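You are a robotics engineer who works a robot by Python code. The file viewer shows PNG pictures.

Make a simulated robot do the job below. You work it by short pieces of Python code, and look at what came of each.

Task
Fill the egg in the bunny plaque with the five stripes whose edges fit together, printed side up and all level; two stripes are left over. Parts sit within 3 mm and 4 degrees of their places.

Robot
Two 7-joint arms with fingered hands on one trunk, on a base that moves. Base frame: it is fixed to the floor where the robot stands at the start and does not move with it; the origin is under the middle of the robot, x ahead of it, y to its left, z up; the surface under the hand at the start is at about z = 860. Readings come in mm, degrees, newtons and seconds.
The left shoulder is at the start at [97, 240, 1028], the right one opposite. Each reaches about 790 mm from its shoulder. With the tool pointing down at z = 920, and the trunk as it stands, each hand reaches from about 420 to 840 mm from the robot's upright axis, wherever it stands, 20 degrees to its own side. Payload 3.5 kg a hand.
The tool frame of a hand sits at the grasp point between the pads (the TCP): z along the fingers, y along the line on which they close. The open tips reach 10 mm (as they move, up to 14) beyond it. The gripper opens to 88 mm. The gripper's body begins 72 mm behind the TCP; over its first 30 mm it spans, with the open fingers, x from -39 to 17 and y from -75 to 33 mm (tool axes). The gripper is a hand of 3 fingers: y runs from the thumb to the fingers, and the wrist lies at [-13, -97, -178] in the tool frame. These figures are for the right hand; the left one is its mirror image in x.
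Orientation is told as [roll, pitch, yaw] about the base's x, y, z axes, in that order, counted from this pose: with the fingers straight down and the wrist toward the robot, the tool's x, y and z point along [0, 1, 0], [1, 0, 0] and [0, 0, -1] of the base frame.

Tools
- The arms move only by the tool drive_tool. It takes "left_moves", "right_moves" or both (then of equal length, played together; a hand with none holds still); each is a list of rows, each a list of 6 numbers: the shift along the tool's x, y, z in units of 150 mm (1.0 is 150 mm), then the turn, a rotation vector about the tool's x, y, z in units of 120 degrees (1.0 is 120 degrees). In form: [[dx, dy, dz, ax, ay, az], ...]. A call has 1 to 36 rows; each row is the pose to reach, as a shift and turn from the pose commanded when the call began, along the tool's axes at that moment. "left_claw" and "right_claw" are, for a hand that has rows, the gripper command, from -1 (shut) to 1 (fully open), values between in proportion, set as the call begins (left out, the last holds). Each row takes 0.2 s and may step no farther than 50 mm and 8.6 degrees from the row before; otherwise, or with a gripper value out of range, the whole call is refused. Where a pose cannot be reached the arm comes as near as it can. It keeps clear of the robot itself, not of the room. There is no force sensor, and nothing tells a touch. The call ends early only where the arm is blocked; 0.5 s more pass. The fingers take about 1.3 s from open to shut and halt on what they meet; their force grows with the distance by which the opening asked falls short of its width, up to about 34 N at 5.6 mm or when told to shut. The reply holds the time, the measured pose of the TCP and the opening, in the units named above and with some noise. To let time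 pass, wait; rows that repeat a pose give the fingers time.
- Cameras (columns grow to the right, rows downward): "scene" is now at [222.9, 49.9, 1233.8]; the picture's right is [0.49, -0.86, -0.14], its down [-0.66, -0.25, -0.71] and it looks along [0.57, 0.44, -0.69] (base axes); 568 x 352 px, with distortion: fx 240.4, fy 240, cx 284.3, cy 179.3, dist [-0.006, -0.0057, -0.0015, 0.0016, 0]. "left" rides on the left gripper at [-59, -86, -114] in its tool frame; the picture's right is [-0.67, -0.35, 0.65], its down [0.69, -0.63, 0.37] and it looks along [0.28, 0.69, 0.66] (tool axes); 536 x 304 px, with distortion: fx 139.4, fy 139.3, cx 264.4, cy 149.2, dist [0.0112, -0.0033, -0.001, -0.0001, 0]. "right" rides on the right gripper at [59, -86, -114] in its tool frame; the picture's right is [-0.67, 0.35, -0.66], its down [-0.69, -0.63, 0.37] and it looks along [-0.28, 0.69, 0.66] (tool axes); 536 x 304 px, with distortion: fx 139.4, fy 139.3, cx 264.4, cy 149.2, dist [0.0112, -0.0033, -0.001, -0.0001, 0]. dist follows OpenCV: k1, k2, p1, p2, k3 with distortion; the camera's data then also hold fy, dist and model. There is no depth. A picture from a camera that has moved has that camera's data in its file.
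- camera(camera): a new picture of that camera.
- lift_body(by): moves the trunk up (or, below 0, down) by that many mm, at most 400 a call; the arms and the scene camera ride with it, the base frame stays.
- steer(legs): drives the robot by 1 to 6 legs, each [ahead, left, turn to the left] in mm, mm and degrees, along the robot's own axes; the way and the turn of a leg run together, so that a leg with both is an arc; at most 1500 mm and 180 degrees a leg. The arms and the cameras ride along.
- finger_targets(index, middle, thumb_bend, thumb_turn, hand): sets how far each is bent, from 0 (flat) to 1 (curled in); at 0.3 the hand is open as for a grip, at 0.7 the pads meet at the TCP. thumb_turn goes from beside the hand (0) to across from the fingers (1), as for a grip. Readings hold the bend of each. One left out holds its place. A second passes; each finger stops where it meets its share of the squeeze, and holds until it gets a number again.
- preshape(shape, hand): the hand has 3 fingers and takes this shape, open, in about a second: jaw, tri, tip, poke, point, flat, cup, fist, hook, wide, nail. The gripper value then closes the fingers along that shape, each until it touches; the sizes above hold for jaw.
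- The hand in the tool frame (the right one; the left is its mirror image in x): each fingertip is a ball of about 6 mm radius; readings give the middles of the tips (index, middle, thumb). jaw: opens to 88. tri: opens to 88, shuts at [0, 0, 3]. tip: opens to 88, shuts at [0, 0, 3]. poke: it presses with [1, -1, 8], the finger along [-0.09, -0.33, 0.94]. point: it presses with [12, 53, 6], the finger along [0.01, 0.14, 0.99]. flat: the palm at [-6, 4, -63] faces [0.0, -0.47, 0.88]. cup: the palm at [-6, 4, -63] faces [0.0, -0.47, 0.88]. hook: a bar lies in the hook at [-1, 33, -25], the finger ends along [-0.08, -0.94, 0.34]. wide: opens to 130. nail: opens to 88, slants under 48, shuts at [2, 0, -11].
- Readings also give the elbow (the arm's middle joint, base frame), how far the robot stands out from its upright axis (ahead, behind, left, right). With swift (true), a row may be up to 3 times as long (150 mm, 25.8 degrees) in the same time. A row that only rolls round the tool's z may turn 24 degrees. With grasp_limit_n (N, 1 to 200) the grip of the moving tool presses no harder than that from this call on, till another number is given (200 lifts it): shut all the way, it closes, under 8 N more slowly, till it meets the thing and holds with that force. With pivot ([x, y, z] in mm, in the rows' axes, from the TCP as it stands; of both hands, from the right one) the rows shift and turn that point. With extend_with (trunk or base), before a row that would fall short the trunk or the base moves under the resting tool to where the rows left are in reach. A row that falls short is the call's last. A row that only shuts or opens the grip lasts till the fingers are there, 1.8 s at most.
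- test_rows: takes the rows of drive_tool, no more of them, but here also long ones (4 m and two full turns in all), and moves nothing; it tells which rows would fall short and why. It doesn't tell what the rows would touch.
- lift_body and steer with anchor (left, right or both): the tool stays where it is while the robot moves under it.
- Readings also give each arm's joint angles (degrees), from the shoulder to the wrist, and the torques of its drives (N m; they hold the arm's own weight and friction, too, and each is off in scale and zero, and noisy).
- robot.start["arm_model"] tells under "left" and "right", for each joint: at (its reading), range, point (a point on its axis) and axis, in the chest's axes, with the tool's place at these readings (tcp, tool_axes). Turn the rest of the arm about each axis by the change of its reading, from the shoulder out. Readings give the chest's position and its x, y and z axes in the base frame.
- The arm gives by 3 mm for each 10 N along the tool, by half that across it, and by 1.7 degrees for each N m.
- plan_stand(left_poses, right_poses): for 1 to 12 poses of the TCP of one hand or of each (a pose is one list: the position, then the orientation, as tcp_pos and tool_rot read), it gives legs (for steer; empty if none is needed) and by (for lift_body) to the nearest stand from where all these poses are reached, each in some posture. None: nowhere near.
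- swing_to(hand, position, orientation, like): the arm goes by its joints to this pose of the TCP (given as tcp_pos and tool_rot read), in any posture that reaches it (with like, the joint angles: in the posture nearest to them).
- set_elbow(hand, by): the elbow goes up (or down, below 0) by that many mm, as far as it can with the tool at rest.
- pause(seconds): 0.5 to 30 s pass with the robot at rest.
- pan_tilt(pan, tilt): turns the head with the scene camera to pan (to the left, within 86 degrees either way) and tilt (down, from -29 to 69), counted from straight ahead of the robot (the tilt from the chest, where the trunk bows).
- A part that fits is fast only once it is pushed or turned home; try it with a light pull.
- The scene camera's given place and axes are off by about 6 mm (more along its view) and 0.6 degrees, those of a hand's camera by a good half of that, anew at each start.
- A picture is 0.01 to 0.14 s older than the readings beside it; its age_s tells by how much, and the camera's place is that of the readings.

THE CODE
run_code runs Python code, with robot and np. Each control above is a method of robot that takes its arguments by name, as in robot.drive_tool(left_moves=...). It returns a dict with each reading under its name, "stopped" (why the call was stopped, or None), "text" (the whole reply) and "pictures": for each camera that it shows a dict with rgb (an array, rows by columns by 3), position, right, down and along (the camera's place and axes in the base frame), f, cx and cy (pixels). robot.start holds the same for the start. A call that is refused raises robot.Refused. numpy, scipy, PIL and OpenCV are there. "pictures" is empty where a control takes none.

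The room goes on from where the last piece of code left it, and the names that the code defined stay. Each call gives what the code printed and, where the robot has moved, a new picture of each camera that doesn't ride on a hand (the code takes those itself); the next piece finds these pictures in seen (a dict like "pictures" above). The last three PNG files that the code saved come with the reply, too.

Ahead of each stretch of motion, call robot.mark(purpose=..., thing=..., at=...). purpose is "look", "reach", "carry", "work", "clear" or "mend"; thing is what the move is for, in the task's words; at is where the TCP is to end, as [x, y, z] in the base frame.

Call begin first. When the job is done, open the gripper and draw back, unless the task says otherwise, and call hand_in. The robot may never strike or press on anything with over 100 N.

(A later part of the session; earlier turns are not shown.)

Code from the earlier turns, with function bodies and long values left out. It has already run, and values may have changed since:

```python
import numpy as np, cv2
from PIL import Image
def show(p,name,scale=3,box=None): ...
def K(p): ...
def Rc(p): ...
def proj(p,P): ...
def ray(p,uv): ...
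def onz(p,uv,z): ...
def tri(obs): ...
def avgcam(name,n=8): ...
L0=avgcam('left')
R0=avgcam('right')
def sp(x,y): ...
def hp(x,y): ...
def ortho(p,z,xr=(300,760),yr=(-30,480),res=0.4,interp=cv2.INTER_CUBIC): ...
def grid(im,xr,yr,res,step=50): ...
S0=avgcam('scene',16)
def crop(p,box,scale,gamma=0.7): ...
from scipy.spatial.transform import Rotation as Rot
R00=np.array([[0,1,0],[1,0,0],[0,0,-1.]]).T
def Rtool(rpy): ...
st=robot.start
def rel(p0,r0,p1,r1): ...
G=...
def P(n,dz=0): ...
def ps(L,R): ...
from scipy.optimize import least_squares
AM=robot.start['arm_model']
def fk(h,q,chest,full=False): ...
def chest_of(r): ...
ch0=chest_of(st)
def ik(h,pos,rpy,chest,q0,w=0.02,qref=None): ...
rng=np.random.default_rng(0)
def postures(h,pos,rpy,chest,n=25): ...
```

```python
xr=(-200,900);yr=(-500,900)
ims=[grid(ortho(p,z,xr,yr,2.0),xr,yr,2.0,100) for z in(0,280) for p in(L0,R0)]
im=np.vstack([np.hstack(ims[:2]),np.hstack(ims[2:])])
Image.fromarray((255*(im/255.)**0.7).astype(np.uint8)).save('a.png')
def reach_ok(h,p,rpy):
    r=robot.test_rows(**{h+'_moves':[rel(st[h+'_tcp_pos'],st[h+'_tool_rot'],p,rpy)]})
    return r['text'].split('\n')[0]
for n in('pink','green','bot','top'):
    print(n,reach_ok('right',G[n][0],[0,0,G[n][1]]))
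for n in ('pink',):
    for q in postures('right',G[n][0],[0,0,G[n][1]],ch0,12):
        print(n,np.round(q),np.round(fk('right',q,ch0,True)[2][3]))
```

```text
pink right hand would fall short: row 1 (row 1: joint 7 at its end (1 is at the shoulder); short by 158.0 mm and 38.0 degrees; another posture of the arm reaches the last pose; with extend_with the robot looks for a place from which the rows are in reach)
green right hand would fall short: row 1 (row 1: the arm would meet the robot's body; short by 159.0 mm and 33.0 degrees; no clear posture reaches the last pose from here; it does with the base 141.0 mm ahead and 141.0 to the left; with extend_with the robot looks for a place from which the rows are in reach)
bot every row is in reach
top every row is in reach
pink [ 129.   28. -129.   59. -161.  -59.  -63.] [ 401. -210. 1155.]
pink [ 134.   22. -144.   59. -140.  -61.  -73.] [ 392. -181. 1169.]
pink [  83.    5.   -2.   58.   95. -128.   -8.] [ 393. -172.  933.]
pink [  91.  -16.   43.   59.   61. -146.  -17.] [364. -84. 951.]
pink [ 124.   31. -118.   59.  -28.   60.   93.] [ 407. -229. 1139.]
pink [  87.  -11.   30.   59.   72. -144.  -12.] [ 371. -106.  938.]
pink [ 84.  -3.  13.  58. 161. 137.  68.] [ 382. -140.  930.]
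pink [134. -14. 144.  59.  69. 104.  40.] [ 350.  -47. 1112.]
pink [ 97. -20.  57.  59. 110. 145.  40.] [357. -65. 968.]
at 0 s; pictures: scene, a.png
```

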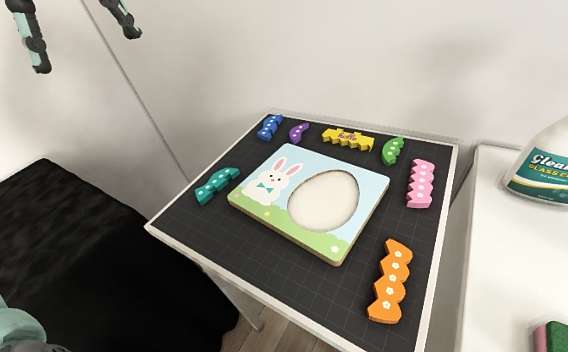

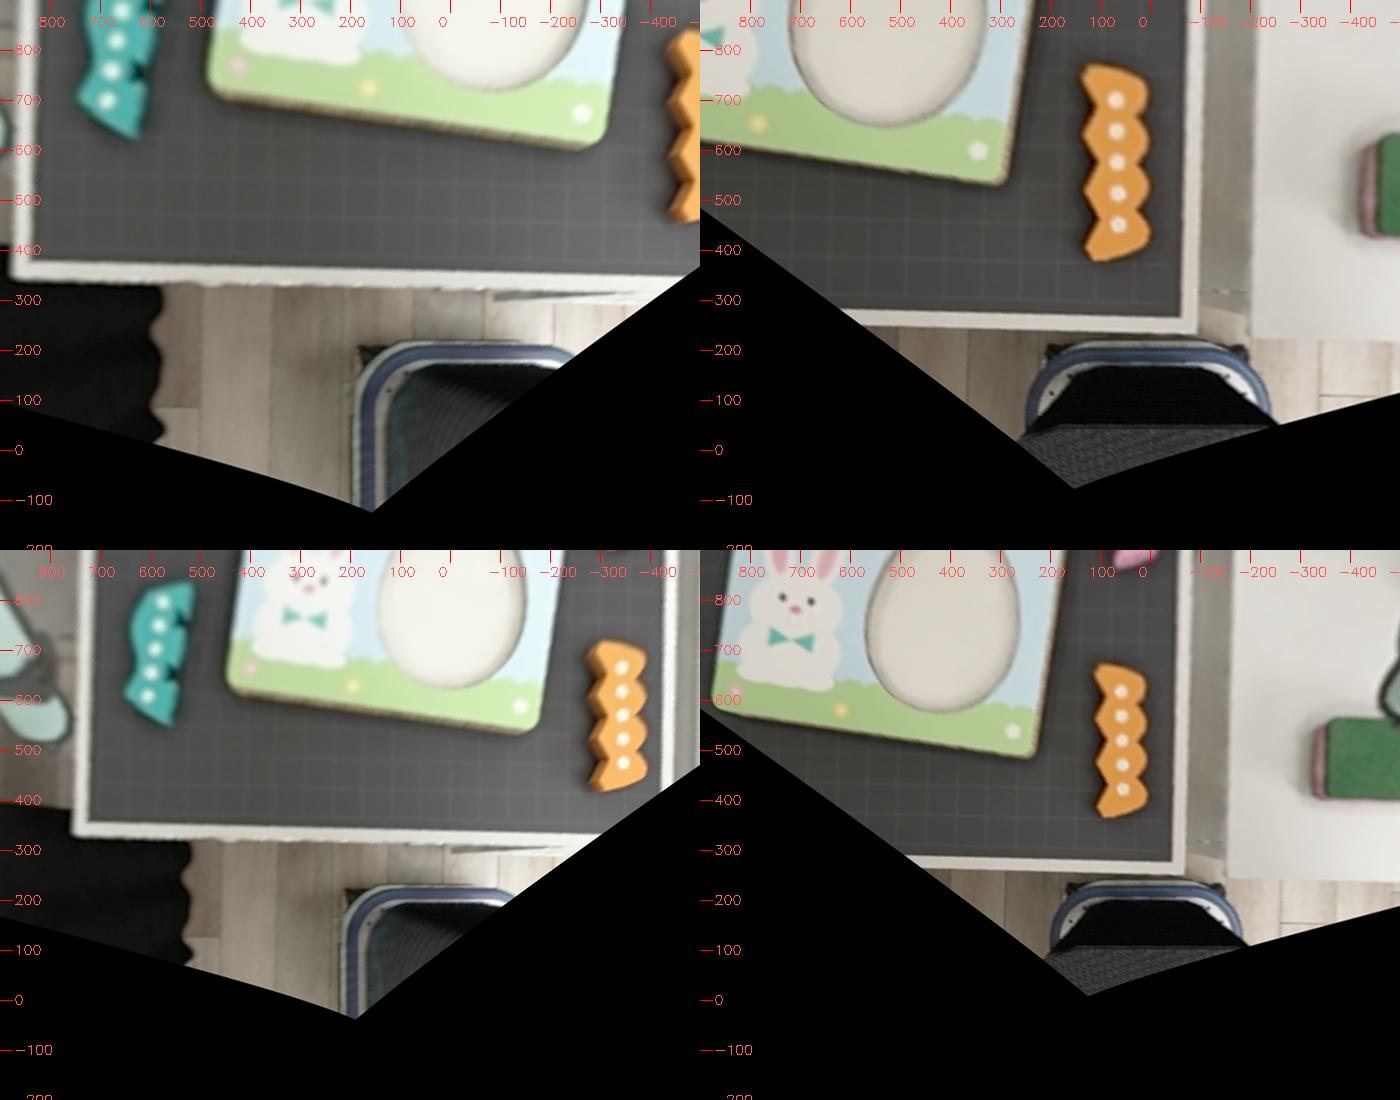

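```python
L0=avgcam('left',12);R0=avgcam('right',12)
def o2w(u,v): return (800-v*0.45,500-u*0.45)
feat={'b':[(136,133),(145,177),(153,223),(161,266),(170,311)],'u':[(362,186),(365,232),(368,278)],'g':[(901,182),(898,227),(895,272)],
'p':[(1051,319),(1053,364),(1056,409),(1059,454),(1062,499)],'o':[(1038,796),(1040,840),(1041,885),(1042,930),(1043,974)],'t':[(175,675),(168,719),(162,763),(155,807),(149,852)]}
F0={f'{k}{i}':np.array(o2w(*uv)+(876,)) for k,v in feat.items() for i,uv in enumerate(v)}
def blob(p,X,rad=8,sign=1,chan='min',res=0.25,it=3,search=9):
    X=np.array(X,float)
    for k in range(it):
        r=search+2 if k==0 else rad
        n=int(r/res); g=np.arange(-n,n+1)*res
        GX,GY=np.meshgrid(X[0]+g,X[1]+g,indexing='ij')
        uv=proj(p,np.stack([GX,GY,np.full_like(GX,X[2])],-1)).astype(np.float32)
        H,W=p['rgb'].shape[:2]
        if uv[...,0].min()<0 or uv[...,1].min()<0 or uv[...,0].max()>W-1 or uv[...,1].max()>H-1: return None
        im=cv2.remap(p['rgb'].astype(np.float32),uv[...,0],uv[...,1],cv2.INTER_CUBIC)
        v={'min':im.min(2),'r':im[...,0],'g':im[...,1],'b':im[...,2],'mean':im.mean(2)}[chan]*sign
        m=(GX-X[0])**2+(GY-X[1])**2<r*r
        if k==0:
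            vb=cv2.GaussianBlur(v,(0,0),2/res); vb[~m]=-1e9
            i=np.unravel_index(vb.argmax(),vb.shape); X[:2]=GX[i],GY[i]; continue
        lo=np.percentile(v[m],30);hi=np.percentile(v[m],97)
        w=np.clip((v-lo)/(hi-lo)-0.35,0,0.4)*m
        X[:2]=(w*GX).sum()/w.sum(),(w*GY).sum()/w.sum()
    return X
CH={'b':'r','u':'g','g':'b','p':'g','o':'b','t':'r'}
FP={'eyeL':(o2w(418,623),-1,'mean'),'eyeR':(o2w(470,630),-1,'mean'),'nose':(o2w(441,645),-1,'g'),'wf':(o2w(841,866),1,'b'),'pf':(o2w(333,796),1,'b'),'yf':(o2w(525,829),1,'r')}
obs=[]
cams={'S0':S0,'L0':L0,'R0':R0}
for cn,p in cams.items():
    for n,X in F0.items():
        X=X.copy()
        if cn=='L0': X[0]-=3+4*(X[0]-400)/300; X[1]+=2
        b=blob(p,X,chan=CH[n[0]],search=6)
        if b is not None: obs.append((cn,n,proj(p,b)))
    for n,(xy,s,c) in FP.items():
        X=np.array(xy+(876,))
        if cn=='L0': X[0]-=4
        b=blob(p,X,rad=7 if n[0] in'en' else 9,sign=s,chan=c,search=6)
        if b is not None: obs.append((cn,n,proj(p,b)))
def adj(p,d):
    q=dict(p); R=Rot.from_rotvec(d[3:6],degrees=True).as_matrix()
    q['position']=p['position']+d[:3]
    for k in('right','down','along'): q[k]=R@p[k]
    return q
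names=sorted({o[1] for o in obs}); ni={n:i for i,n in enumerate(names)}
x0=np.r_[np.zeros(18),876,876,np.array([F0[n][:2] if n in F0 else FP[n][0] for n in names]).ravel()]
def res(x):
    c={cn:adj(p,x[6*i:6*i+6]) for i,(cn,p) in enumerate(cams.items())}
    xy=x[20:].reshape(-1,2); r=[]
    for cn,n,uv in obs:
        r+=list((proj(c[cn],np.r_[xy[ni[n]],x[18] if n in F0 else x[19]])-uv)/0.15)
    pri=np.r_[[4]*3,[.4]*3,[2]*3,[.25]*3,[2]*3,[.25]*3]
    return np.r_[r,x[:18]/pri]
s=least_squares(res,x0,loss='soft_l1'); x=s.x
print(np.round(x[:18].reshape(3,6),2),x[18:20],np.std(s.fun[:-18])*0.15)
cov=np.linalg.inv(s.jac.T@s.jac); print(np.sqrt(np.diag(cov))[:20].round(2))
XY={n:x[20:].reshape(-1,2)[ni[n]] for n in names}
for k in feat: 
    a=np.array([XY[f'{k}{i}'] for i in range(len(feat[k]))]); print(k,a.mean(0).round(1),np.linalg.norm(np.diff(a,axis=0),axis=1).round(2),np.degrees(np.arctan2(*(a[0]-a[-1])[::-1])).round(1))
S0a,L0a,R0a=[adj(p,x[6*i:6*i+6]) for i,p in enumerate(cams.values())]
```

```text
[[ 0.46  3.13 -1.37 -0.07  0.19 -0.22]
 [-0.16 -0.19  2.   -0.14 -0.04 -0.05]
 [ 0.05 -0.44 -1.3  -0.28  0.13  0.15]] [877.02156335 881.97041703] 0.04796763845629232
[1.56 1.83 2.02 0.09 0.09 0.18 1.46 1.98 2.08 0.15 0.1  0.18 1.46 1.94
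 1.93 0.12 0.12 0.18 4.65 4.54]
b [694.8 427.4] [20.08 20.12 19.76 19.83] 10.3
u [690.1 333.2] [19.77 20.29] 2.6
g [692.1  96.6] [20.04 19.93] -4.1
p [611.1  26.5] [20.23 19.84 19.82 20.07] 3.6
o [399.4  34. ] [19.89 19.99 19.85 20.01] 1.1
t [454.9 425.4] [20.02 19.96 19.86 20.01] -9.2
at 0 s; pictures: none, as the robot has not moved
```

```python
import time
t0=time.time()
for z in(880,1050,700):
    for xx in(760,780,800,820,840,860,880,900):
        t=reach_ok('left',[xx,230,z],[0,0,0])
        print(z,xx,t[t.find('degrees;')+8:][:110] if 'degrees;' in t else t)
print(time.time()-t0)
```

```text
880 760  another posture of the arm reaches the last pose; with extend_with the robot looks for a place from which the
880 780  another posture of the arm reaches the last pose; with extend_with the robot looks for a place from which the
880 800  another posture of the arm reaches the last pose; with extend_with the robot looks for a place from which the
880 820  the last pose is in reach with the trunk moved by -50.0 mm; with extend_with the robot looks for a place from
880 840  the last pose is in reach with the trunk moved by -100.0 mm; with extend_with the robot looks for a place fro
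880 860  no clear posture reaches the last pose from here; it does with the base 100.0 mm ahead and 0.0 to the left; w
880 880  no clear posture reaches the last pose from here; it does with the base 200.0 mm ahead and 0.0 to the left; w
880 900  no clear posture reaches the last pose from here; it does with the base 200.0 mm ahead and 0.0 to the left; w
1050 760  another posture of the arm reaches the last pose; with extend_with the robot looks for a place from which the
1050 780  another posture of the arm reaches the last pose; with extend_with the robot looks for a place from which the
1050 800  no clear posture reaches the last pose from here; it does with the base 100.0 mm ahead and 0.0 to the left; i
1050 820  no clear posture reaches the last pose from here; it does with the base 100.0 mm ahead and 0.0 to the left; i
1050 840  no clear posture reaches the last pose from here; it does with the base 200.0 mm ahead and 0.0 to the left; w
1050 860  no clear posture reaches the last pose from here; it does with the base 200.0 mm ahead and 0.0 to the left; w
1050 880  no clear posture reaches the last pose from here; it does with the base 200.0 mm ahead and 0.0 to the left; w
1050 900  no clear posture reaches the last pose from here; it does with the base 200.0 mm ahead and 0.0 to the left; w
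700 760  another posture of the arm reaches the last pose; with extend_with the robot looks for a place from which the
700 780  another posture of the arm reaches the last pose; with extend_with the robot looks for a place from which the
700 800  the last pose is in reach with the trunk moved by -100.0 mm; with extend_with the robot looks for a place fro
700 820  the last pose is in reach with the trunk moved by -50.0 mm; with extend_with the robot looks for a place from
700 840  the last pose is in reach with the trunk moved by -100.0 mm; with extend_with the robot looks for a place fro
700 860  the last pose is in reach with the trunk moved by -100.0 mm; with extend_with the robot looks for a place fro
700 880  no clear posture reaches the last pose from here; it does with the base 200.0 mm ahead and 0.0 to the left; w
700 900  no clear posture reaches the last pose from here; it does with the base 200.0 mm ahead and 0.0 to the left; w
21.052377939224243
at 0 s; pictures: scene
```

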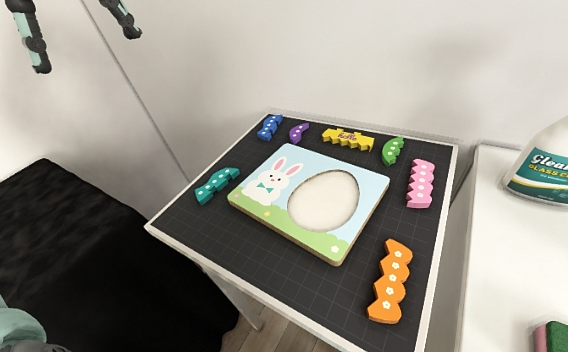

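```python
def hpf(im,s=12):
    g=im.astype(np.float32).mean(2); return cv2.GaussianBlur(g,(0,0),2)-cv2.GaussianBlur(g,(0,0),s)
for z in range(858,872):
    o=[hpf(ortho(p,z,(315,385),(90,290),0.5)) for p in(S0a,L0a,R0a)]
    c=lambda a,b:(a*b).sum()/np.sqrt((a*a).sum()*(b*b).sum())
    print(z,round(c(o[0],o[1]),3),round(c(o[1][:,150:],o[2][:,150:]),3))
xr=(380,650);yr=(70,370)
Image.fromarray(grid(ortho(S0a,882,xr,yr,0.25,cv2.INTER_LANCZOS4),xr,yr,0.25,20)).save('a.png')
xr=(620,770);yr=(60,470)
Image.fromarray(grid(ortho(S0a,877,xr,yr,0.28,cv2.INTER_LANCZOS4),xr,yr,0.28,20)).save('b.png')
```

```text
858 0.341 0.654
859 0.454 0.753
860 0.575 0.843
861 0.689 0.907
862 0.774 0.935
863 0.812 0.92
864 0.797 0.868
865 0.737 0.788
866 0.645 0.697
867 0.542 0.605
868 0.445 0.526
869 0.366 0.46
870 0.313 0.411
871 0.285 0.371
at 0 s; pictures: a.png, b.png
```

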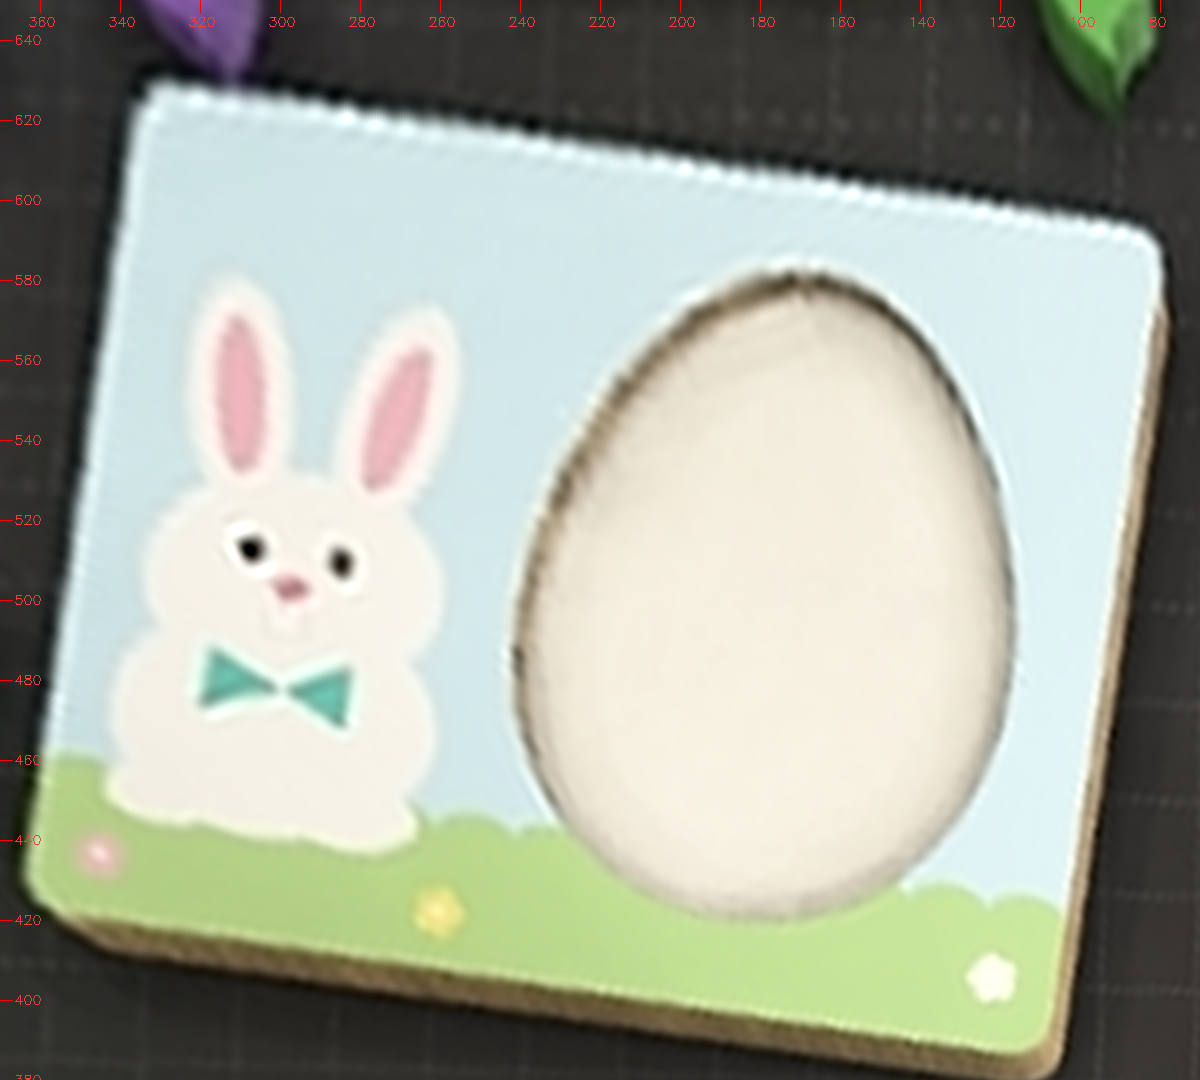

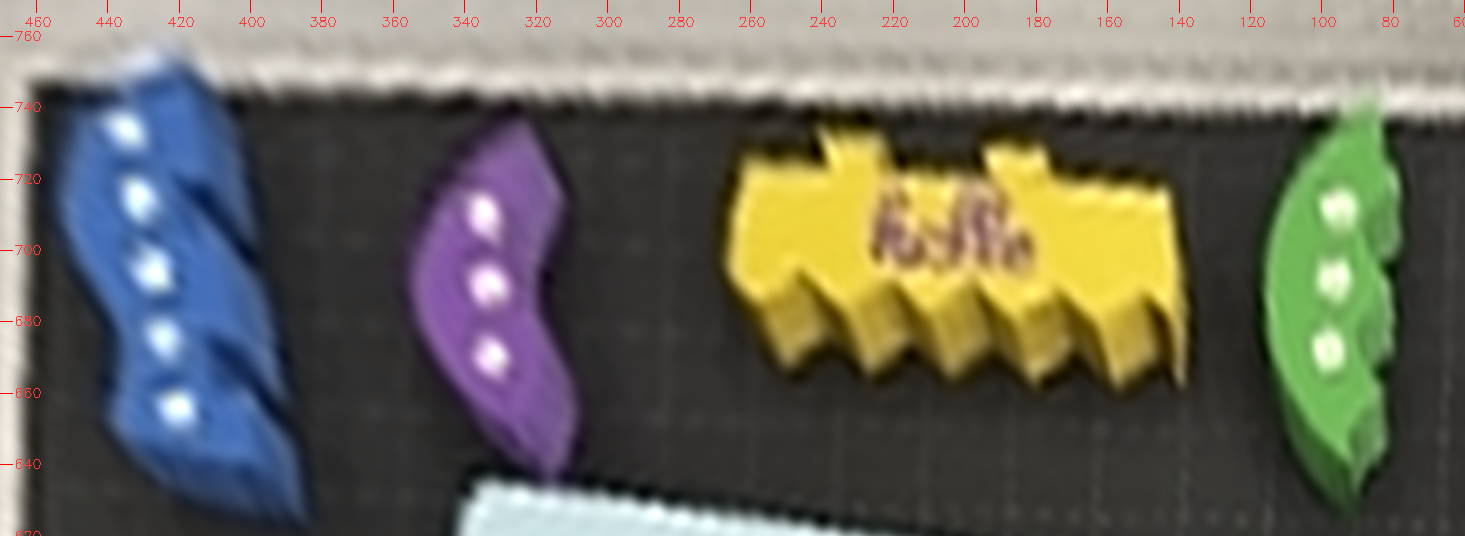

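```python
from scipy.spatial.transform import Slerp
from scipy.interpolate import PchipInterpolator
cmd={h:(np.array(st[h+'_tcp_pos'],float),Rtool(st[h+'_tool_rot'])) for h in('left','right')}
def rpy_of(R): return Rot.from_matrix(R@R00.T).as_euler('xyz',degrees=True)
def mkpath(h,wps,step=38,astep=7,nmin=1,ease=True):
    p0,R0_=cmd[h]
    Ps=[p0]+[np.array(w[0],float) for w in wps]
    Rs=[R0_]+[(w[1] if np.shape(w[1])==(3,3) else Rtool(w[1])) for w in wps]
    RR=Rot.from_matrix(np.array(Rs))
    d=[max(np.linalg.norm(Ps[i+1]-Ps[i])/(wps[i][2] if len(wps[i])>2 else step),np.degrees((RR[i].inv()*RR[i+1]).magnitude())/astep,1e-3) for i in range(len(wps))]
    s=np.r_[0,np.cumsum(d)]
    n=max(nmin,int(np.ceil(s[-1]*(1.18 if ease else 1))))
    u=np.arange(1,n+1)/n
    if ease and n>3:
        a=0.15; uu=np.linspace(0,1,400); v=np.minimum(1,np.minimum(uu,1-uu)/a*0.8+0.2); c=np.r_[0,np.cumsum((v[1:]+v[:-1])/2)]; u=np.interp(u,uu,c/c[-1])
    t=np.clip(u*s[-1],0,s[-1])
    pos=PchipInterpolator(s,np.array(Ps))(t) if len(wps)>1 else p0+np.outer(u,Ps[1]-p0)
    Rm=Slerp(s,RR)(t).as_matrix()
    rows=[list(R0_.T@(p-p0)/150)+list(Rot.from_matrix(R0_.T@R).as_rotvec(degrees=True)/120) for p,R in zip(pos,Rm)]
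    return [[float(x) for x in r] for r in rows],(Ps[-1],Rs[-1])
def brief(r,h='left'):
    print('t',r['t'],'stopped',r['stopped'],'| tcp',r[h+'_tcp_pos'],r[h+'_tool_rot'],'open',r[h+'_opening'],'| cmd',cmd[h][0].round(1),rpy_of(cmd[h][1]).round(1))
    print('  q',r[h+'_joint angles'],'elbow',r[h+'_elbow'],'tips',r[h+'_fingertips'],'chest',r['chest position'])
def go(h,wps,claw=None,hold=0,test=False,kw={},**k):
    global last
    rows,end=mkpath(h,wps,**k); rows+= [rows[-1]]*hold
    if test:
        t=robot.test_rows(**{h+'_moves':rows})['text']; print(len(rows),t); return 'every row is in reach' in t
    a={h+'_moves':rows}; a.update(kw)
    if claw is not None: a[h+'_claw']=claw
    r=robot.drive_tool(**a); cmd[h]=end; last=r; brief(r,h)
    if r['stopped']: print(r['text'])
    return r
w=[([370,-270,1180],[0,0,0])]
if go('right',w,test=True):
    robot.mark(purpose='clear',thing='idle right hand, out of the way to the stripes',at=[370,-270,1180])
    r=go('right',w)
    robot.mark(purpose='reach',thing='far stripes (lower the trunk for reach)',at=[362,366,1088])
    r=robot.lift_body(by=-100); last=r; print(r['text'])
```

```text
8 every row is in reach
right fingertips at the last pose, as now bent (base frame): [[417.0, -267.0, 1178.0], [418.0, -281.0, 1177.0], [318.0, -272.0, 1179.0]]
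t 2.8 stopped None | tcp [367.3, -272.2, 1181.2] [0.0, 0.1, 0.0] open 87.7 | cmd [ 370. -270. 1180.] [0. 0. 0.]
  q [155.9, 101.2, -77.6, 120.2, -115.1, 129.5, -171.8] elbow [170.3, -494.4, 1191.7] tips [[4.9, 48.6, 2.3], [-8.8, 50.2, 3.4], [0.0, -49.7, 0.7]] chest [57.4, 0.2, 1038.3]
t: 4.6
left_tcp_pos: [428.7, 367.0, 1019.5]
left_tool_rot: [0.1, 9.4, 0.0]
left_opening: 87.7
left_shape: jaw
left_bend: [0.3, 0.3, 0.3, 0.97]
left_fingertips: [[-5.3, 48.8, 1.3], [8.2, 49.2, 2.3], [-0.4, -49.9, 0.2]]
left_joint angles: [3.9, 109.0, 77.2, 105.6, 163.8, -142.5, 92.6]
left_joint torques: [2.71, 9.58, 3.58, -2.42, 0.02, 0.01, -0.03]
left_elbow: [206.1, 515.6, 1011.6]
right_tcp_pos: [424.2, -271.7, 1020.8]
right_tool_rot: [0.2, 8.0, 0.0]
right_opening: 87.7
right_shape: jaw
right_bend: [0.3, 0.3, 0.3, 0.97]
right_fingertips: [[4.9, 48.6, 2.3], [-8.8, 50.2, 3.4], [0.0, -49.7, 0.7]]
right_joint angles: [169.5, 102.1, -86.6, 121.3, -114.8, 131.4, -172.0]
right_joint torques: [4.37, -4.62, 3.94, -3.54, -0.07, -0.21, 0.17]
right_elbow: [233.3, -497.3, 1054.6]
trunk travel left (down, up): [-25.0, 430.0]
robot x, y, heading: [1.5, -5.1, 0.1]
stands out: [497.0, 250.0, 583.0, 562.0]
chest position: [109.9, 0.7, 918.7]
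chest axes: [[0.888, -0.0001, -0.4599], [0.0, 1.0, -0.0003], [0.4599, 0.0002, 0.888]]
head pan, tilt: [30.5, 29.9]
the left hand was carried 67.0 mm aside
the right hand was carried 56.0 mm aside
at 5 s; pictures: scene
```

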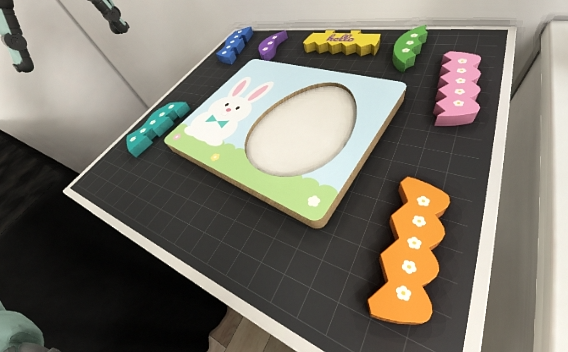

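```python
for h in('left','right'): cmd[h]=(np.array(last[h+'_tcp_pos']),Rtool(last[h+'_tool_rot']))
S1=avgcam('scene',16);L1=avgcam('left',12);R1=avgcam('right',6)
print(S1['position'],L1['position'])
show(L1,'l.png',2.6)
xr=(320,780);yr=(-20,480)
Image.fromarray(grid(ortho(S1,877,xr,yr,0.36,cv2.INTER_LANCZOS4),xr,yr,0.36)).save('a.png')
Image.fromarray(grid(ortho(L1,877,xr,yr,0.36,cv2.INTER_LANCZOS4),xr,yr,0.36)).save('b.png')
```

```text
[ 309.2   48.8 1080. ] [ 362.8  308.1 1144.3]
at 5 s; pictures: l.png, a.png, b.png
```

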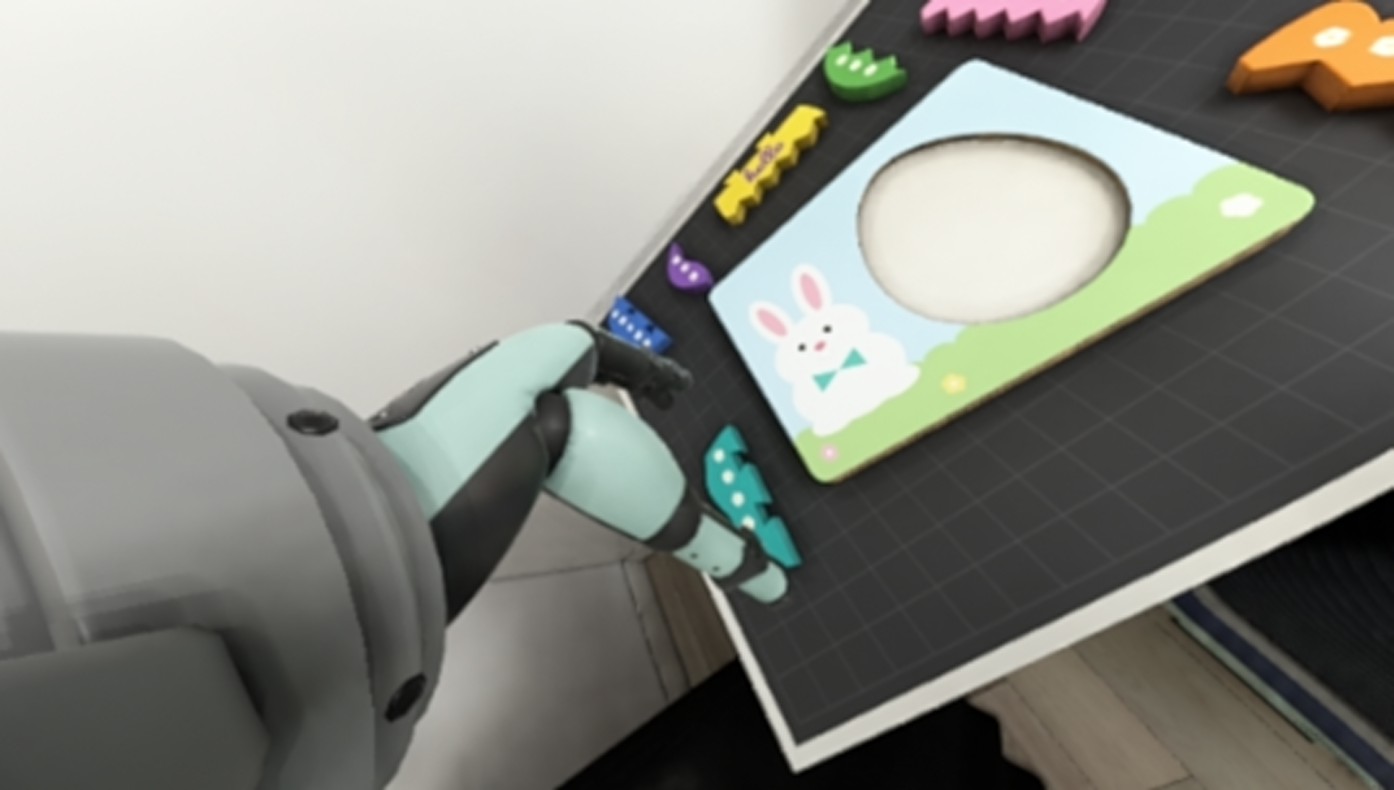

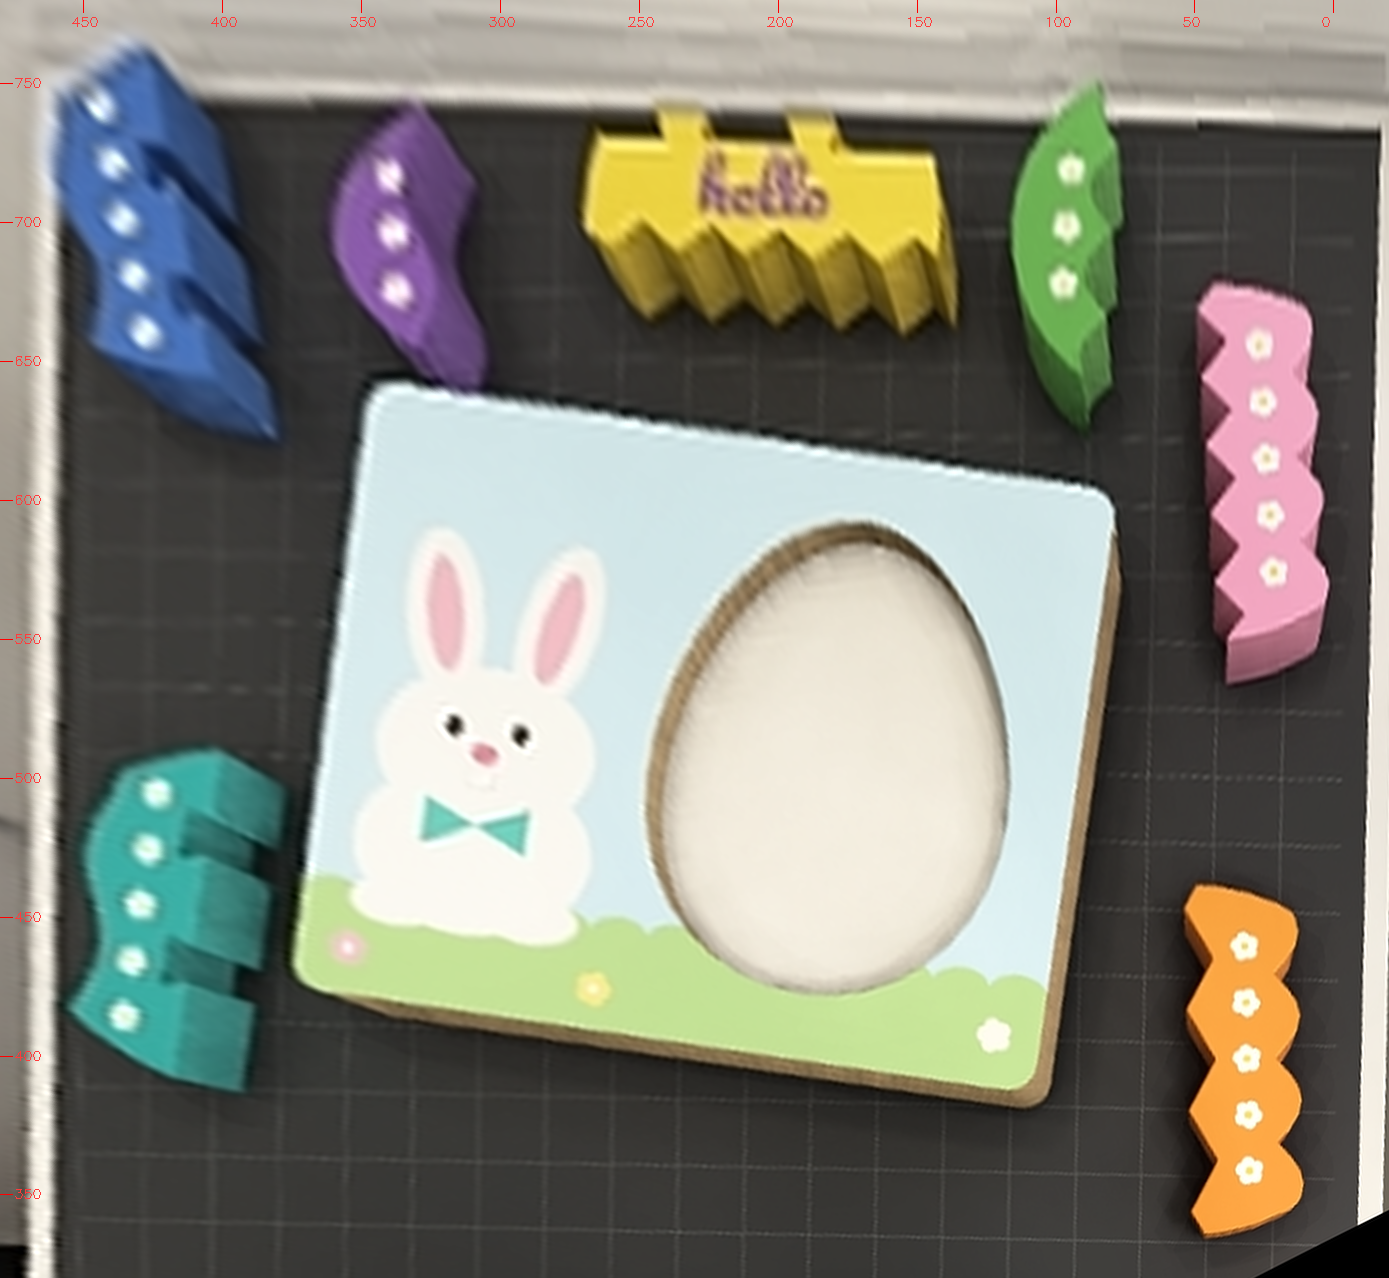

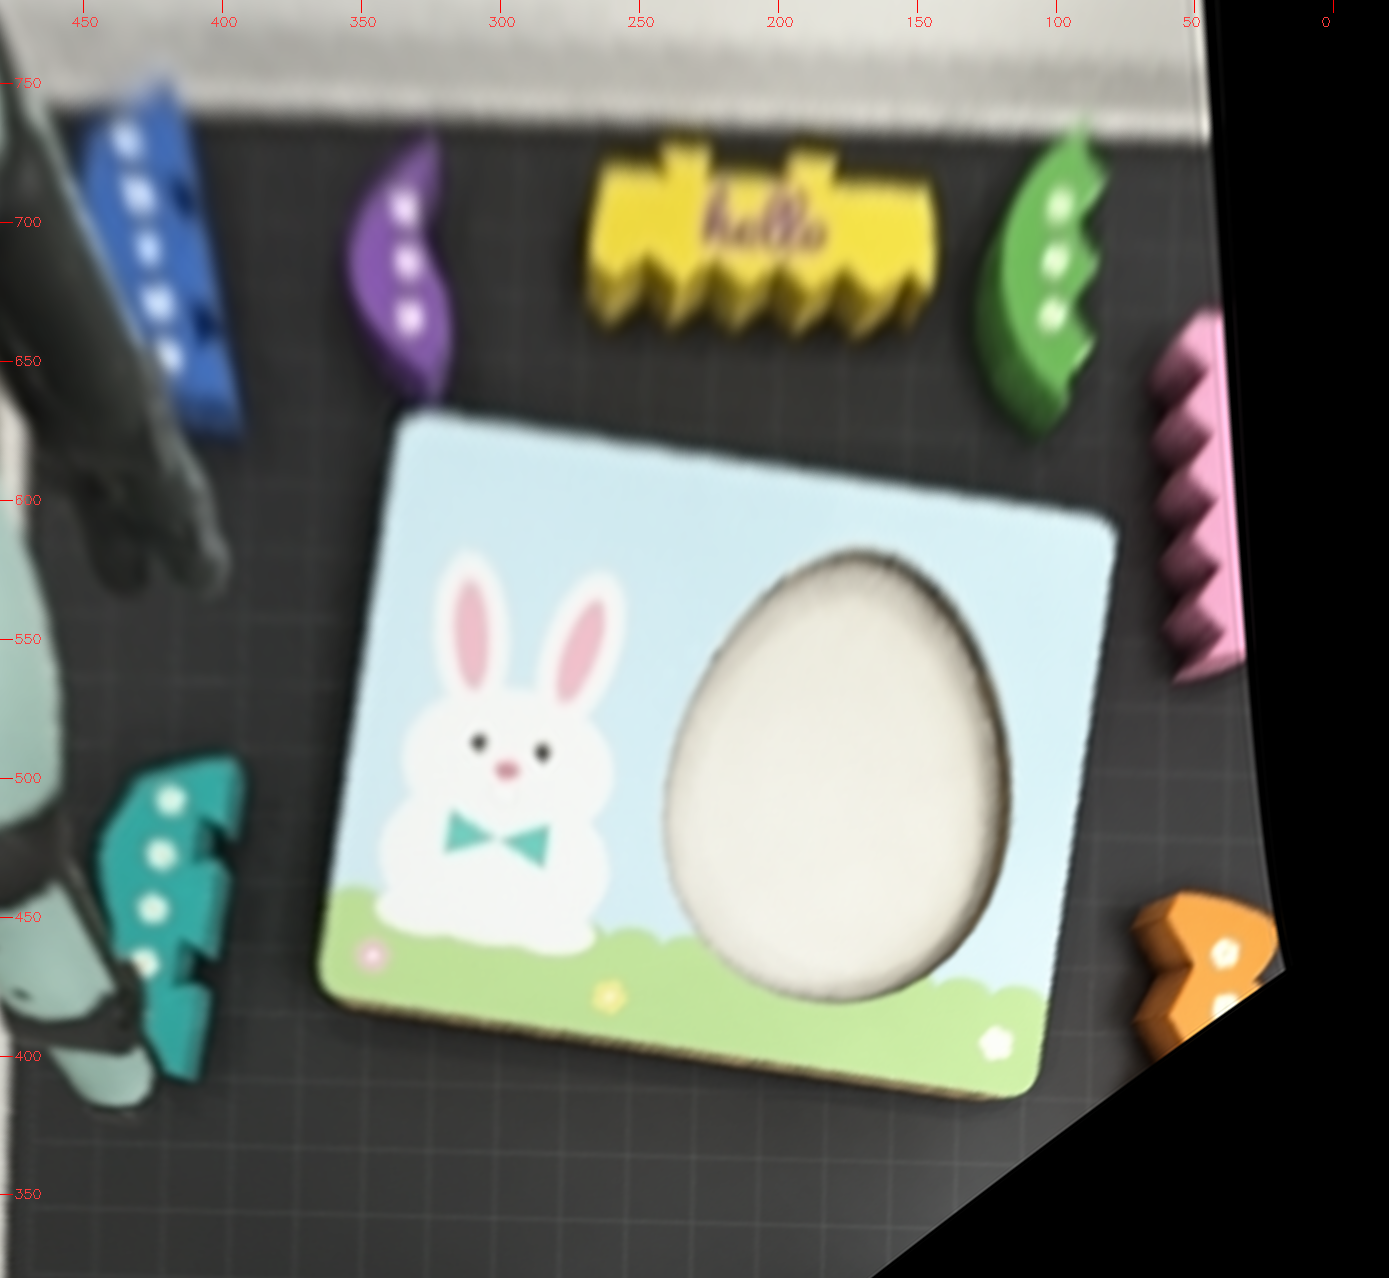

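```python
def madj(p,d):
    # mount correction in the camera's own axes
    R=Rc(p); q=dict(p); q['position']=p['position']+R.T@d[:3]
    Rn=Rot.from_rotvec(d[3:6],degrees=True).as_matrix()@R
    q['right'],q['down'],q['along']=Rn; return q
views={'S0':('S',S0),'L0':('L',L0),'R0':('R',R0),'S1':('S',S1),'L1':('L',L1)}
MOUNT={k:np.zeros(6) for k in'SLR'}; ZS={'piece':877.,'plq':882.}; VD={}
def feats3(n): return np.r_[XY[n],ZS['piece'] if n in F0 else ZS['plq']]
def cam(vn): 
    k,p=views[vn]; return madj(p,MOUNT[k]+VD.get(vn,np.zeros(6)))
def addobs(vn,skip=(),only=None,search=5):
    global obs
    obs=[o for o in obs if o[0]!=vn]; p=cam(vn)
    for n in XY:
        if n in skip or n[0]+'*' in skip and n in F0 or (only is not None and n not in only): continue
        if n in F0: b=blob(p,feats3(n),chan=CH[n[0]],search=search)
        else: b=blob(p,feats3(n),rad=7 if n[0] in'en' else 9,sign=FP[n][1],chan=FP[n][2],search=search)
        if b is not None and np.isfinite(b).all(): obs.append((vn,n,proj(p,b)))
def BA(verbose=True):
    vn=list(views); nv=len(vn); names=sorted(XY); ni={n:i for i,n in enumerate(names)}
    x0=np.r_[np.concatenate([MOUNT[k] for k in'SLR']),ZS['piece'],ZS['plq'],np.concatenate([VD.get(v,np.zeros(6)) for v in vn]),np.array([XY[n] for n in names]).ravel()]
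    ob={v:([ni[o[1]] for o in obs if o[0]==v],np.array([o[2] for o in obs if o[0]==v])) for v in vn}
    isp=np.array([n in F0 for n in names])
    pairs=np.array([(ni[f'{k}{i}'],ni[f'{k}{i+1}']) for k in feat for i in range(len(feat[k])-1)])
    def res(x,det=False):
        X=np.c_[x[20+6*nv:].reshape(-1,2),np.where(isp,x[18],x[19])]; r=[];D={}
        for i,v in enumerate(vn):
            if not len(ob[v][0]): continue
            k,p=views[v]; j='SLR'.index(k)
            e=proj(madj(p,x[6*j:6*j+6]+x[20+6*i:26+6*i]),X[ob[v][0]])-ob[v][1]; D[v]=e
            r.append(e.ravel()/0.12)
        if det: return D
        r.append((np.linalg.norm(X[pairs[:,0]]-X[pairs[:,1]],axis=1)-20)/0.15)
        r.append(x[:18]/np.r_[4,4,6,[.4]*3,[2]*3,[.25]*3,[2]*3,[.25]*3])
        r.append(x[20:20+6*nv]/np.tile([.3]*3+[.06]*3,nv))
        return np.concatenate(r)
    s=least_squares(res,x0,loss='soft_l1',x_scale='jac'); x=s.x
    for j,k in enumerate('SLR'): MOUNT[k]=x[6*j:6*j+6]
    ZS['piece'],ZS['plq']=x[18:20]
    for i,v in enumerate(vn): VD[v]=x[20+6*i:26+6*i]
    for n in names: XY[n]=x[20+6*nv:].reshape(-1,2)[ni[n]]
    if verbose:
        sd=np.sqrt(np.diag(np.linalg.inv(s.jac.T@s.jac)))
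        print({k:v.round(2) for k,v in MOUNT.items()},ZS); print('sd',sd[:20].round(2))
        for v,e in res(x,True).items():
            m=np.linalg.norm(e,axis=1); print(v,len(e),'rms',np.sqrt((m**2).mean()).round(2),'vd',VD[v].round(2),[(names[ob[v][0][i]],m[i].round(1)) for i in np.where(m>0.4)[0]])
        for k in feat:
            a=np.array([XY[f'{k}{i}'] for i in range(len(feat[k]))]); print(k,a.mean(0).round(1),np.degrees(np.arctan2(*(a[0]-a[-1])[::-1])).round(1),end='; ')
        print()
BA(False)
addobs('S1',search=7);addobs('L1',skip=('t3','t4','b4','b3','o*','p*'),search=7);BA(False)
addobs('S1');addobs('L1',skip=('t3','t4','b4','b3','o*','p*'));BA()
```

```text
{'S': array([-1.97, -2.28,  0.67,  0.34, -0.11, -0.16]), 'L': array([-2.53, -0.62, -3.22, -0.11, -0.16,  0.24]), 'R': array([ 1.55,  0.13, -0.91,  0.08,  0.01,  0.47])} {'piece': np.float64(879.110041310621), 'plq': np.float64(884.0660262288852)}
sd [1.74 1.6  1.95 0.08 0.12 0.15 1.83 1.56 1.84 0.12 0.09 0.15 1.78 1.65
 1.66 0.13 0.1  0.16 1.76 1.76]
S0 32 rms 0.08 vd [-0.48  0.28 -0.75 -0.03 -0.    0.03] []
L0 32 rms 0.08 vd [ 0.12  0.09  0.04  0.01 -0.01 -0.02] []
R0 29 rms 0.09 vd [ 0.03  0.   -0.02  0.    0.    0.01] []
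S1 32 rms 0.07 vd [ 0.42 -0.31  0.78  0.04  0.   -0.03] []
L1 18 rms 0.07 vd [-0.17 -0.11 -0.08 -0.02  0.    0.04] []
b [692.8 427.1] 10.5; u [688.5 333. ] 2.8; g [691.4  96.3] -3.9; p [610.6  26. ] 3.6; o [398.7  33.2] 1.2; t [453.4 424.9] -9.1;
at 5 s; pictures: none, as the robot has not moved
```

```python
ch1=chest_of(last)
KP={'purple':([688,338,880],92),'top':([566,170,890],-7),'green':([691,100,880],-94),'bot':([436,184,890],-7),'teal':([453,425,880],-9),'tealP':([535,172,890],-97),'pink':([611,26,880],3.6),'pinkP':([468,180,890],-97),'yel':([702,203,880],-93),'yelP':([502,176,890],-97)}
q=np.array([120,45,-100,80,130,-80,130.])
for n,(p,y) in KP.items():
    qq,e,a=ik('left',np.array(p,float),[0,0,y],ch1,q,w=0.01,qref=np.array([120,60,-80,80,90,-80,90.]))
    print(n,qq.round(),round(e,1),round(a,1),fk('left',qq,ch1,True)[2][3].round())
for q in postures('left',[660,340,980],[0,0,92],ch1,30): print(q.round(),fk('left',q,ch1,True)[2][3].round())
```

```text
purple [ 147.   58. -123.   65.  140. -124.  159.] 0.0 0.0 [ 409.  340. 1074.]
top [131.  83. -77. 122. 111. -93.  92.] 0.0 0.0 [ 347.  451. 1032.]
green [ 113.   41.  -40.   49.  143. -121.  -15.] 0.0 0.0 [466. 294. 943.]
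bot [  93.   69.  -13.  141.  161. -161.  147.] 7.3 2.8 [385. 445. 917.]
teal [135. 136. -87. 125. 127. -84.  35.] 0.0 0.0 [ 95. 520. 966.]
tealP [  97.   72.  -35.  100.  157. -109.   -3.] 0.0 0.0 [383. 447. 930.]
pink [140.  51. -87. 101. 110. -99. 116.] 0.0 0.0 [ 428.  307. 1063.]
pinkP [  90.   82.  -29.  116.  160. -102.   -2.] 0.0 0.0 [340. 482. 939.]
yel [ 112.   48.  -38.   41.  149. -132.  -19.] 0.0 0.0 [455. 330. 949.]
yelP [  94.   77.  -32.  108.  158. -106.   -2.] 0.0 0.0 [363. 465. 934.]
[ 123.    9.   51.   61.  -33. -148.  100.] [462. 158. 958.]
[ 165.   52. -144.   61. -111.  124. -118.] [ 371.  308. 1139.]
[ 157.   58. -124.   61.  151. -140.  162.] [ 382.  336. 1114.]
[ 123.    9.   52.   61.  -34. -148.  100.] [462. 157. 959.]
[ 127.    6.   61.   61.  -50. -137.   93.] [456. 142. 973.]
[120.  12.  43.  61.  22. 161. 149.] [467. 173. 948.]
[ 165.   52. -144.   61. -111.  124. -118.] [ 371.  308. 1139.]
[ 140.    2.   88.   61.  -86. -115.   85.] [ 432.  114. 1023.]
[ 142.    2.   92.   61.   16.  113. -169.] [ 428.  113. 1030.]
[ 122.   11.   47.   61.  -24. -154.  106.] [465. 166. 953.]
[ 150.   61. -107.   61. -161.  157. -139.] [ 393.  350. 1091.]
[ 165.   15.  144.   61.  -25.   94. -135.] [ 380.  150. 1130.]
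at 5 s; pictures: none, as the robot has not moved
```

```python
def ik_el(h,pos,rpy,chest,q0,ez,lim=False):
    Rt=Rtool(rpy)
    def f(q):
        p,R,pts=fk(h,q,chest,True)
        return np.r_[p-pos,3*Rot.from_matrix(R@Rt.T).as_rotvec(degrees=True),0.3*(pts[3][2]-ez)]
    s=least_squares(f,q0); return s.x,np.linalg.norm(s.fun)
for n,(p,y) in KP.items():
    q=ik('left',np.array(p,float),[0,0,y],ch1,np.array([120,45,-100,80,130,-80,130.]),w=0.01,qref=np.array([120,60,-80,80,90,-80,90.]))[0]
    print(n)
    for ez in(960,1000,1040,1080,1120):
        qq,e=ik_el('left',np.array(p,float),[0,0,y],ch1,q,ez)
        if e<1: q=qq; print('   ',ez,qq.round(),fk('left',qq,ch1,True)[2][3].round())
```

```text
purple
    1000 [ 124.   61.  -78.   65.  146. -168.  191.] [ 428.  369. 1000.]
    1040 [ 136.   61. -101.   65.  137. -141.  170.] [ 418.  360. 1040.]
    1080 [ 148.   57. -127.   65.  141. -121.  157.] [ 408.  335. 1080.]
    1120 [ 160.   42. -162.   64.  157.  -97.  138.] [ 399.  268. 1120.]
top
    960 [ 105.   75.  -43.  121.  115. -115.  100.] [381. 445. 960.]
    1000 [ 118.   80.  -60.  122.  112. -103.   95.] [ 362.  451. 1000.]
    1040 [135.  83. -82. 122. 110. -90.  92.] [ 343.  450. 1040.]
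    1080 [ 155.   83. -106.  122.  109.  -78.   88.] [ 323.  440. 1080.]
    1120 [ 172.   78. -128.  121.  109.  -66.   84.] [ 303.  422. 1120.]
green
    960 [ 117.   45.  -53.   49.  149. -113.  -20.] [462. 303. 960.]
    1000 [ 127.   49.  -80.   49.  165. -101.  -32.] [ 452.  309. 1000.]
    1040 [ 138.   48. -108.   49.  185.  -93.  -45.] [ 442.  296. 1040.]
    1080 [ 150.   39. -147.   49.  221.  -91.  -61.] [ 429.  251. 1080.]
bot
    960 [  98.   82.  -22.  145.  139. -131.  125.] [346. 475. 960.]
    1000 [ 111.   91.  -39.  146.  131. -114.  115.] [ 312.  486. 1000.]
    1040 [140.  97. -73. 147. 124. -99. 107.] [ 279.  488. 1040.]
    1080 [ 182.   96. -120.  146.  118.  -86.  101.] [ 247.  480. 1080.]
    1120 [ 205.   88. -148.  145.  114.  -72.   95.] [ 216.  462. 1120.]
teal
    960 [139. 136. -89. 125. 126. -85.  36.] [ 98. 522. 960.]
    1000 [118. 137. -75. 125. 129. -74.  29.] [  83.  509. 1000.]
    1040 [ 99. 140. -64. 125. 134. -63.  22.] [  75.  491. 1040.]
    1080 [ 83. 145. -56. 124. 141. -53.  11.] [  73.  465. 1080.]
    1120 [ 69. 151. -51. 124. 153. -43.  -3.] [  79.  431. 1120.]
tealP
    960 [ 104.   78.  -47.  101.  158. -101.  -11.] [371. 455. 960.]
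    1000 [119.  82. -68. 101. 162. -92. -21.] [ 355.  457. 1000.]
    1040 [137.  84. -93. 101. 167. -84. -31.] [ 341.  451. 1040.]
    1080 [ 156.   81. -118.  101.  174.  -78.  -43.] [ 328.  437. 1080.]
    1120 [ 170.   75. -140.  101.  185.  -73.  -55.] [ 317.  411. 1120.]
pink
    960 [ 117.   44.  -55.  101.  110. -132.  126.] [463. 298. 960.]
    1000 [ 125.   48.  -67.  101.  109. -118.  121.] [ 453.  308. 1000.]
    1040 [ 135.   51.  -80.  101.  109. -106.  118.] [ 438.  309. 1040.]
    1080 [145.  51. -94. 101. 110. -93. 114.] [ 419.  303. 1080.]
    1120 [ 156.   49. -109.  101.  112.  -79.  109.] [ 395.  287. 1120.]
pinkP
    960 [ 96.  86. -38. 116. 160. -97.  -7.] [330. 486. 960.]
    1000 [115.  92. -62. 117. 163. -88. -17.] [ 311.  487. 1000.]
    1040 [143.  94. -96. 117. 166. -80. -28.] [ 294.  481. 1040.]
    1080 [ 170.   90. -129.  116.  171.  -74.  -38.] [ 279.  467. 1080.]
    1120 [ 185.   83. -150.  116.  179.  -69.  -51.] [ 266.  444. 1120.]
yel
    960 [ 115.   51.  -48.   41.  154. -126.  -24.] [452. 336. 960.]
    1000 [ 126.   55.  -83.   41.  174. -112.  -38.] [ 441.  341. 1000.]
    1040 [ 139.   53. -122.   41.  200. -104.  -53.] [ 434.  323. 1040.]
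yelP
    960 [101.  82. -43. 109. 159. -99.  -9.] [351. 471. 960.]
    1000 [117.  87. -65. 109. 162. -90. -19.] [ 334.  473. 1000.]
    1040 [139.  89. -94. 110. 166. -82. -29.] [ 318.  467. 1040.]
    1080 [ 161.   86. -122.  109.  172.  -76.  -40.] [ 304.  453. 1080.]
    1120 [ 177.   79. -143.  108.  182.  -71.  -53.] [ 292.  429. 1120.]
at 5 s; pictures: none, as the robot has not moved
```

```python
def frame(k):
    a=np.array([XY[f'{k}{i}'] for i in range(len(feat[k]))]); c=a.mean(0)
    ang=np.degrees(np.arctan2(*(a[0]-a[-1])[::-1]))
    return np.array([c[0],c[1],ang+(-90 if k=='g' else 90)])   # third: direction of the piece's "up"
def l2w(fr,uv,z):
    uv=np.asarray(uv,float); a=np.radians(fr[2]); up=np.array([np.cos(a),np.sin(a)]); rt=np.array([np.sin(a),-np.cos(a)])
    xy=fr[:2]+uv[...,:1]*rt+uv[...,1:2]*up
    return np.concatenate([xy,np.full(xy.shape[:-1]+(1,),z)],-1)
def w2l(fr,P):
    a=np.radians(fr[2]); up=np.array([np.cos(a),np.sin(a)]); rt=np.array([np.sin(a),-np.cos(a)]); d=np.asarray(P)[...,:2]-fr[:2]
    return np.stack([d@rt,d@up],-1)
def lortho(p,fr,z,ur=(-70,70),vr=(-32,32),res=0.2,polys=(),gamma=0.75,ticks=True):
    U,V=np.meshgrid(np.arange(ur[0],ur[1],res),np.arange(vr[1],vr[0],-res))
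    uv=proj(p,l2w(fr,np.stack([U,V],-1),z)).astype(np.float32)
    im=cv2.remap(p['rgb'],uv[...,0],uv[...,1],cv2.INTER_LANCZOS4)
    im=(255*(im/255.)**gamma).astype(np.uint8)
    f=lambda q:np.stack([(q[...,0]-ur[0])/res,(vr[1]-q[...,1])/res],-1)
    if ticks:
        for u in range(int(np.ceil(ur[0]/10))*10,int(ur[1]),10):
            for v in range(int(np.ceil(vr[0]/10))*10,int(vr[1]),10):
                c=f(np.array([u,v])).round().astype(int); cv2.circle(im,tuple(map(int,c)),2 if(u==0 or v==0) else 1,(255,0,0),-1)
    for q in polys: cv2.polylines(im,[(f(np.asarray(q))*16).round().astype(np.int32)],True,(255,0,0),1,cv2.LINE_AA,4)
    return im
FR={k:frame(k) for k in feat}; FR['y']=np.array([701.,203.,-3.5])
rows_=[np.hstack([lortho(cam(v),FR[k],ZS['piece'],vr=(-26,26)) for v in vs]) for k,vs in(('u',('S1','L1')),('t',('S1','L0')),('y',('S1','L1')),('p',('S1','S0')),('g',('S1','L1')))]
Image.fromarray(np.vstack(rows_)).save('a.png')
```

```text
at 5 s; pictures: a.png
```

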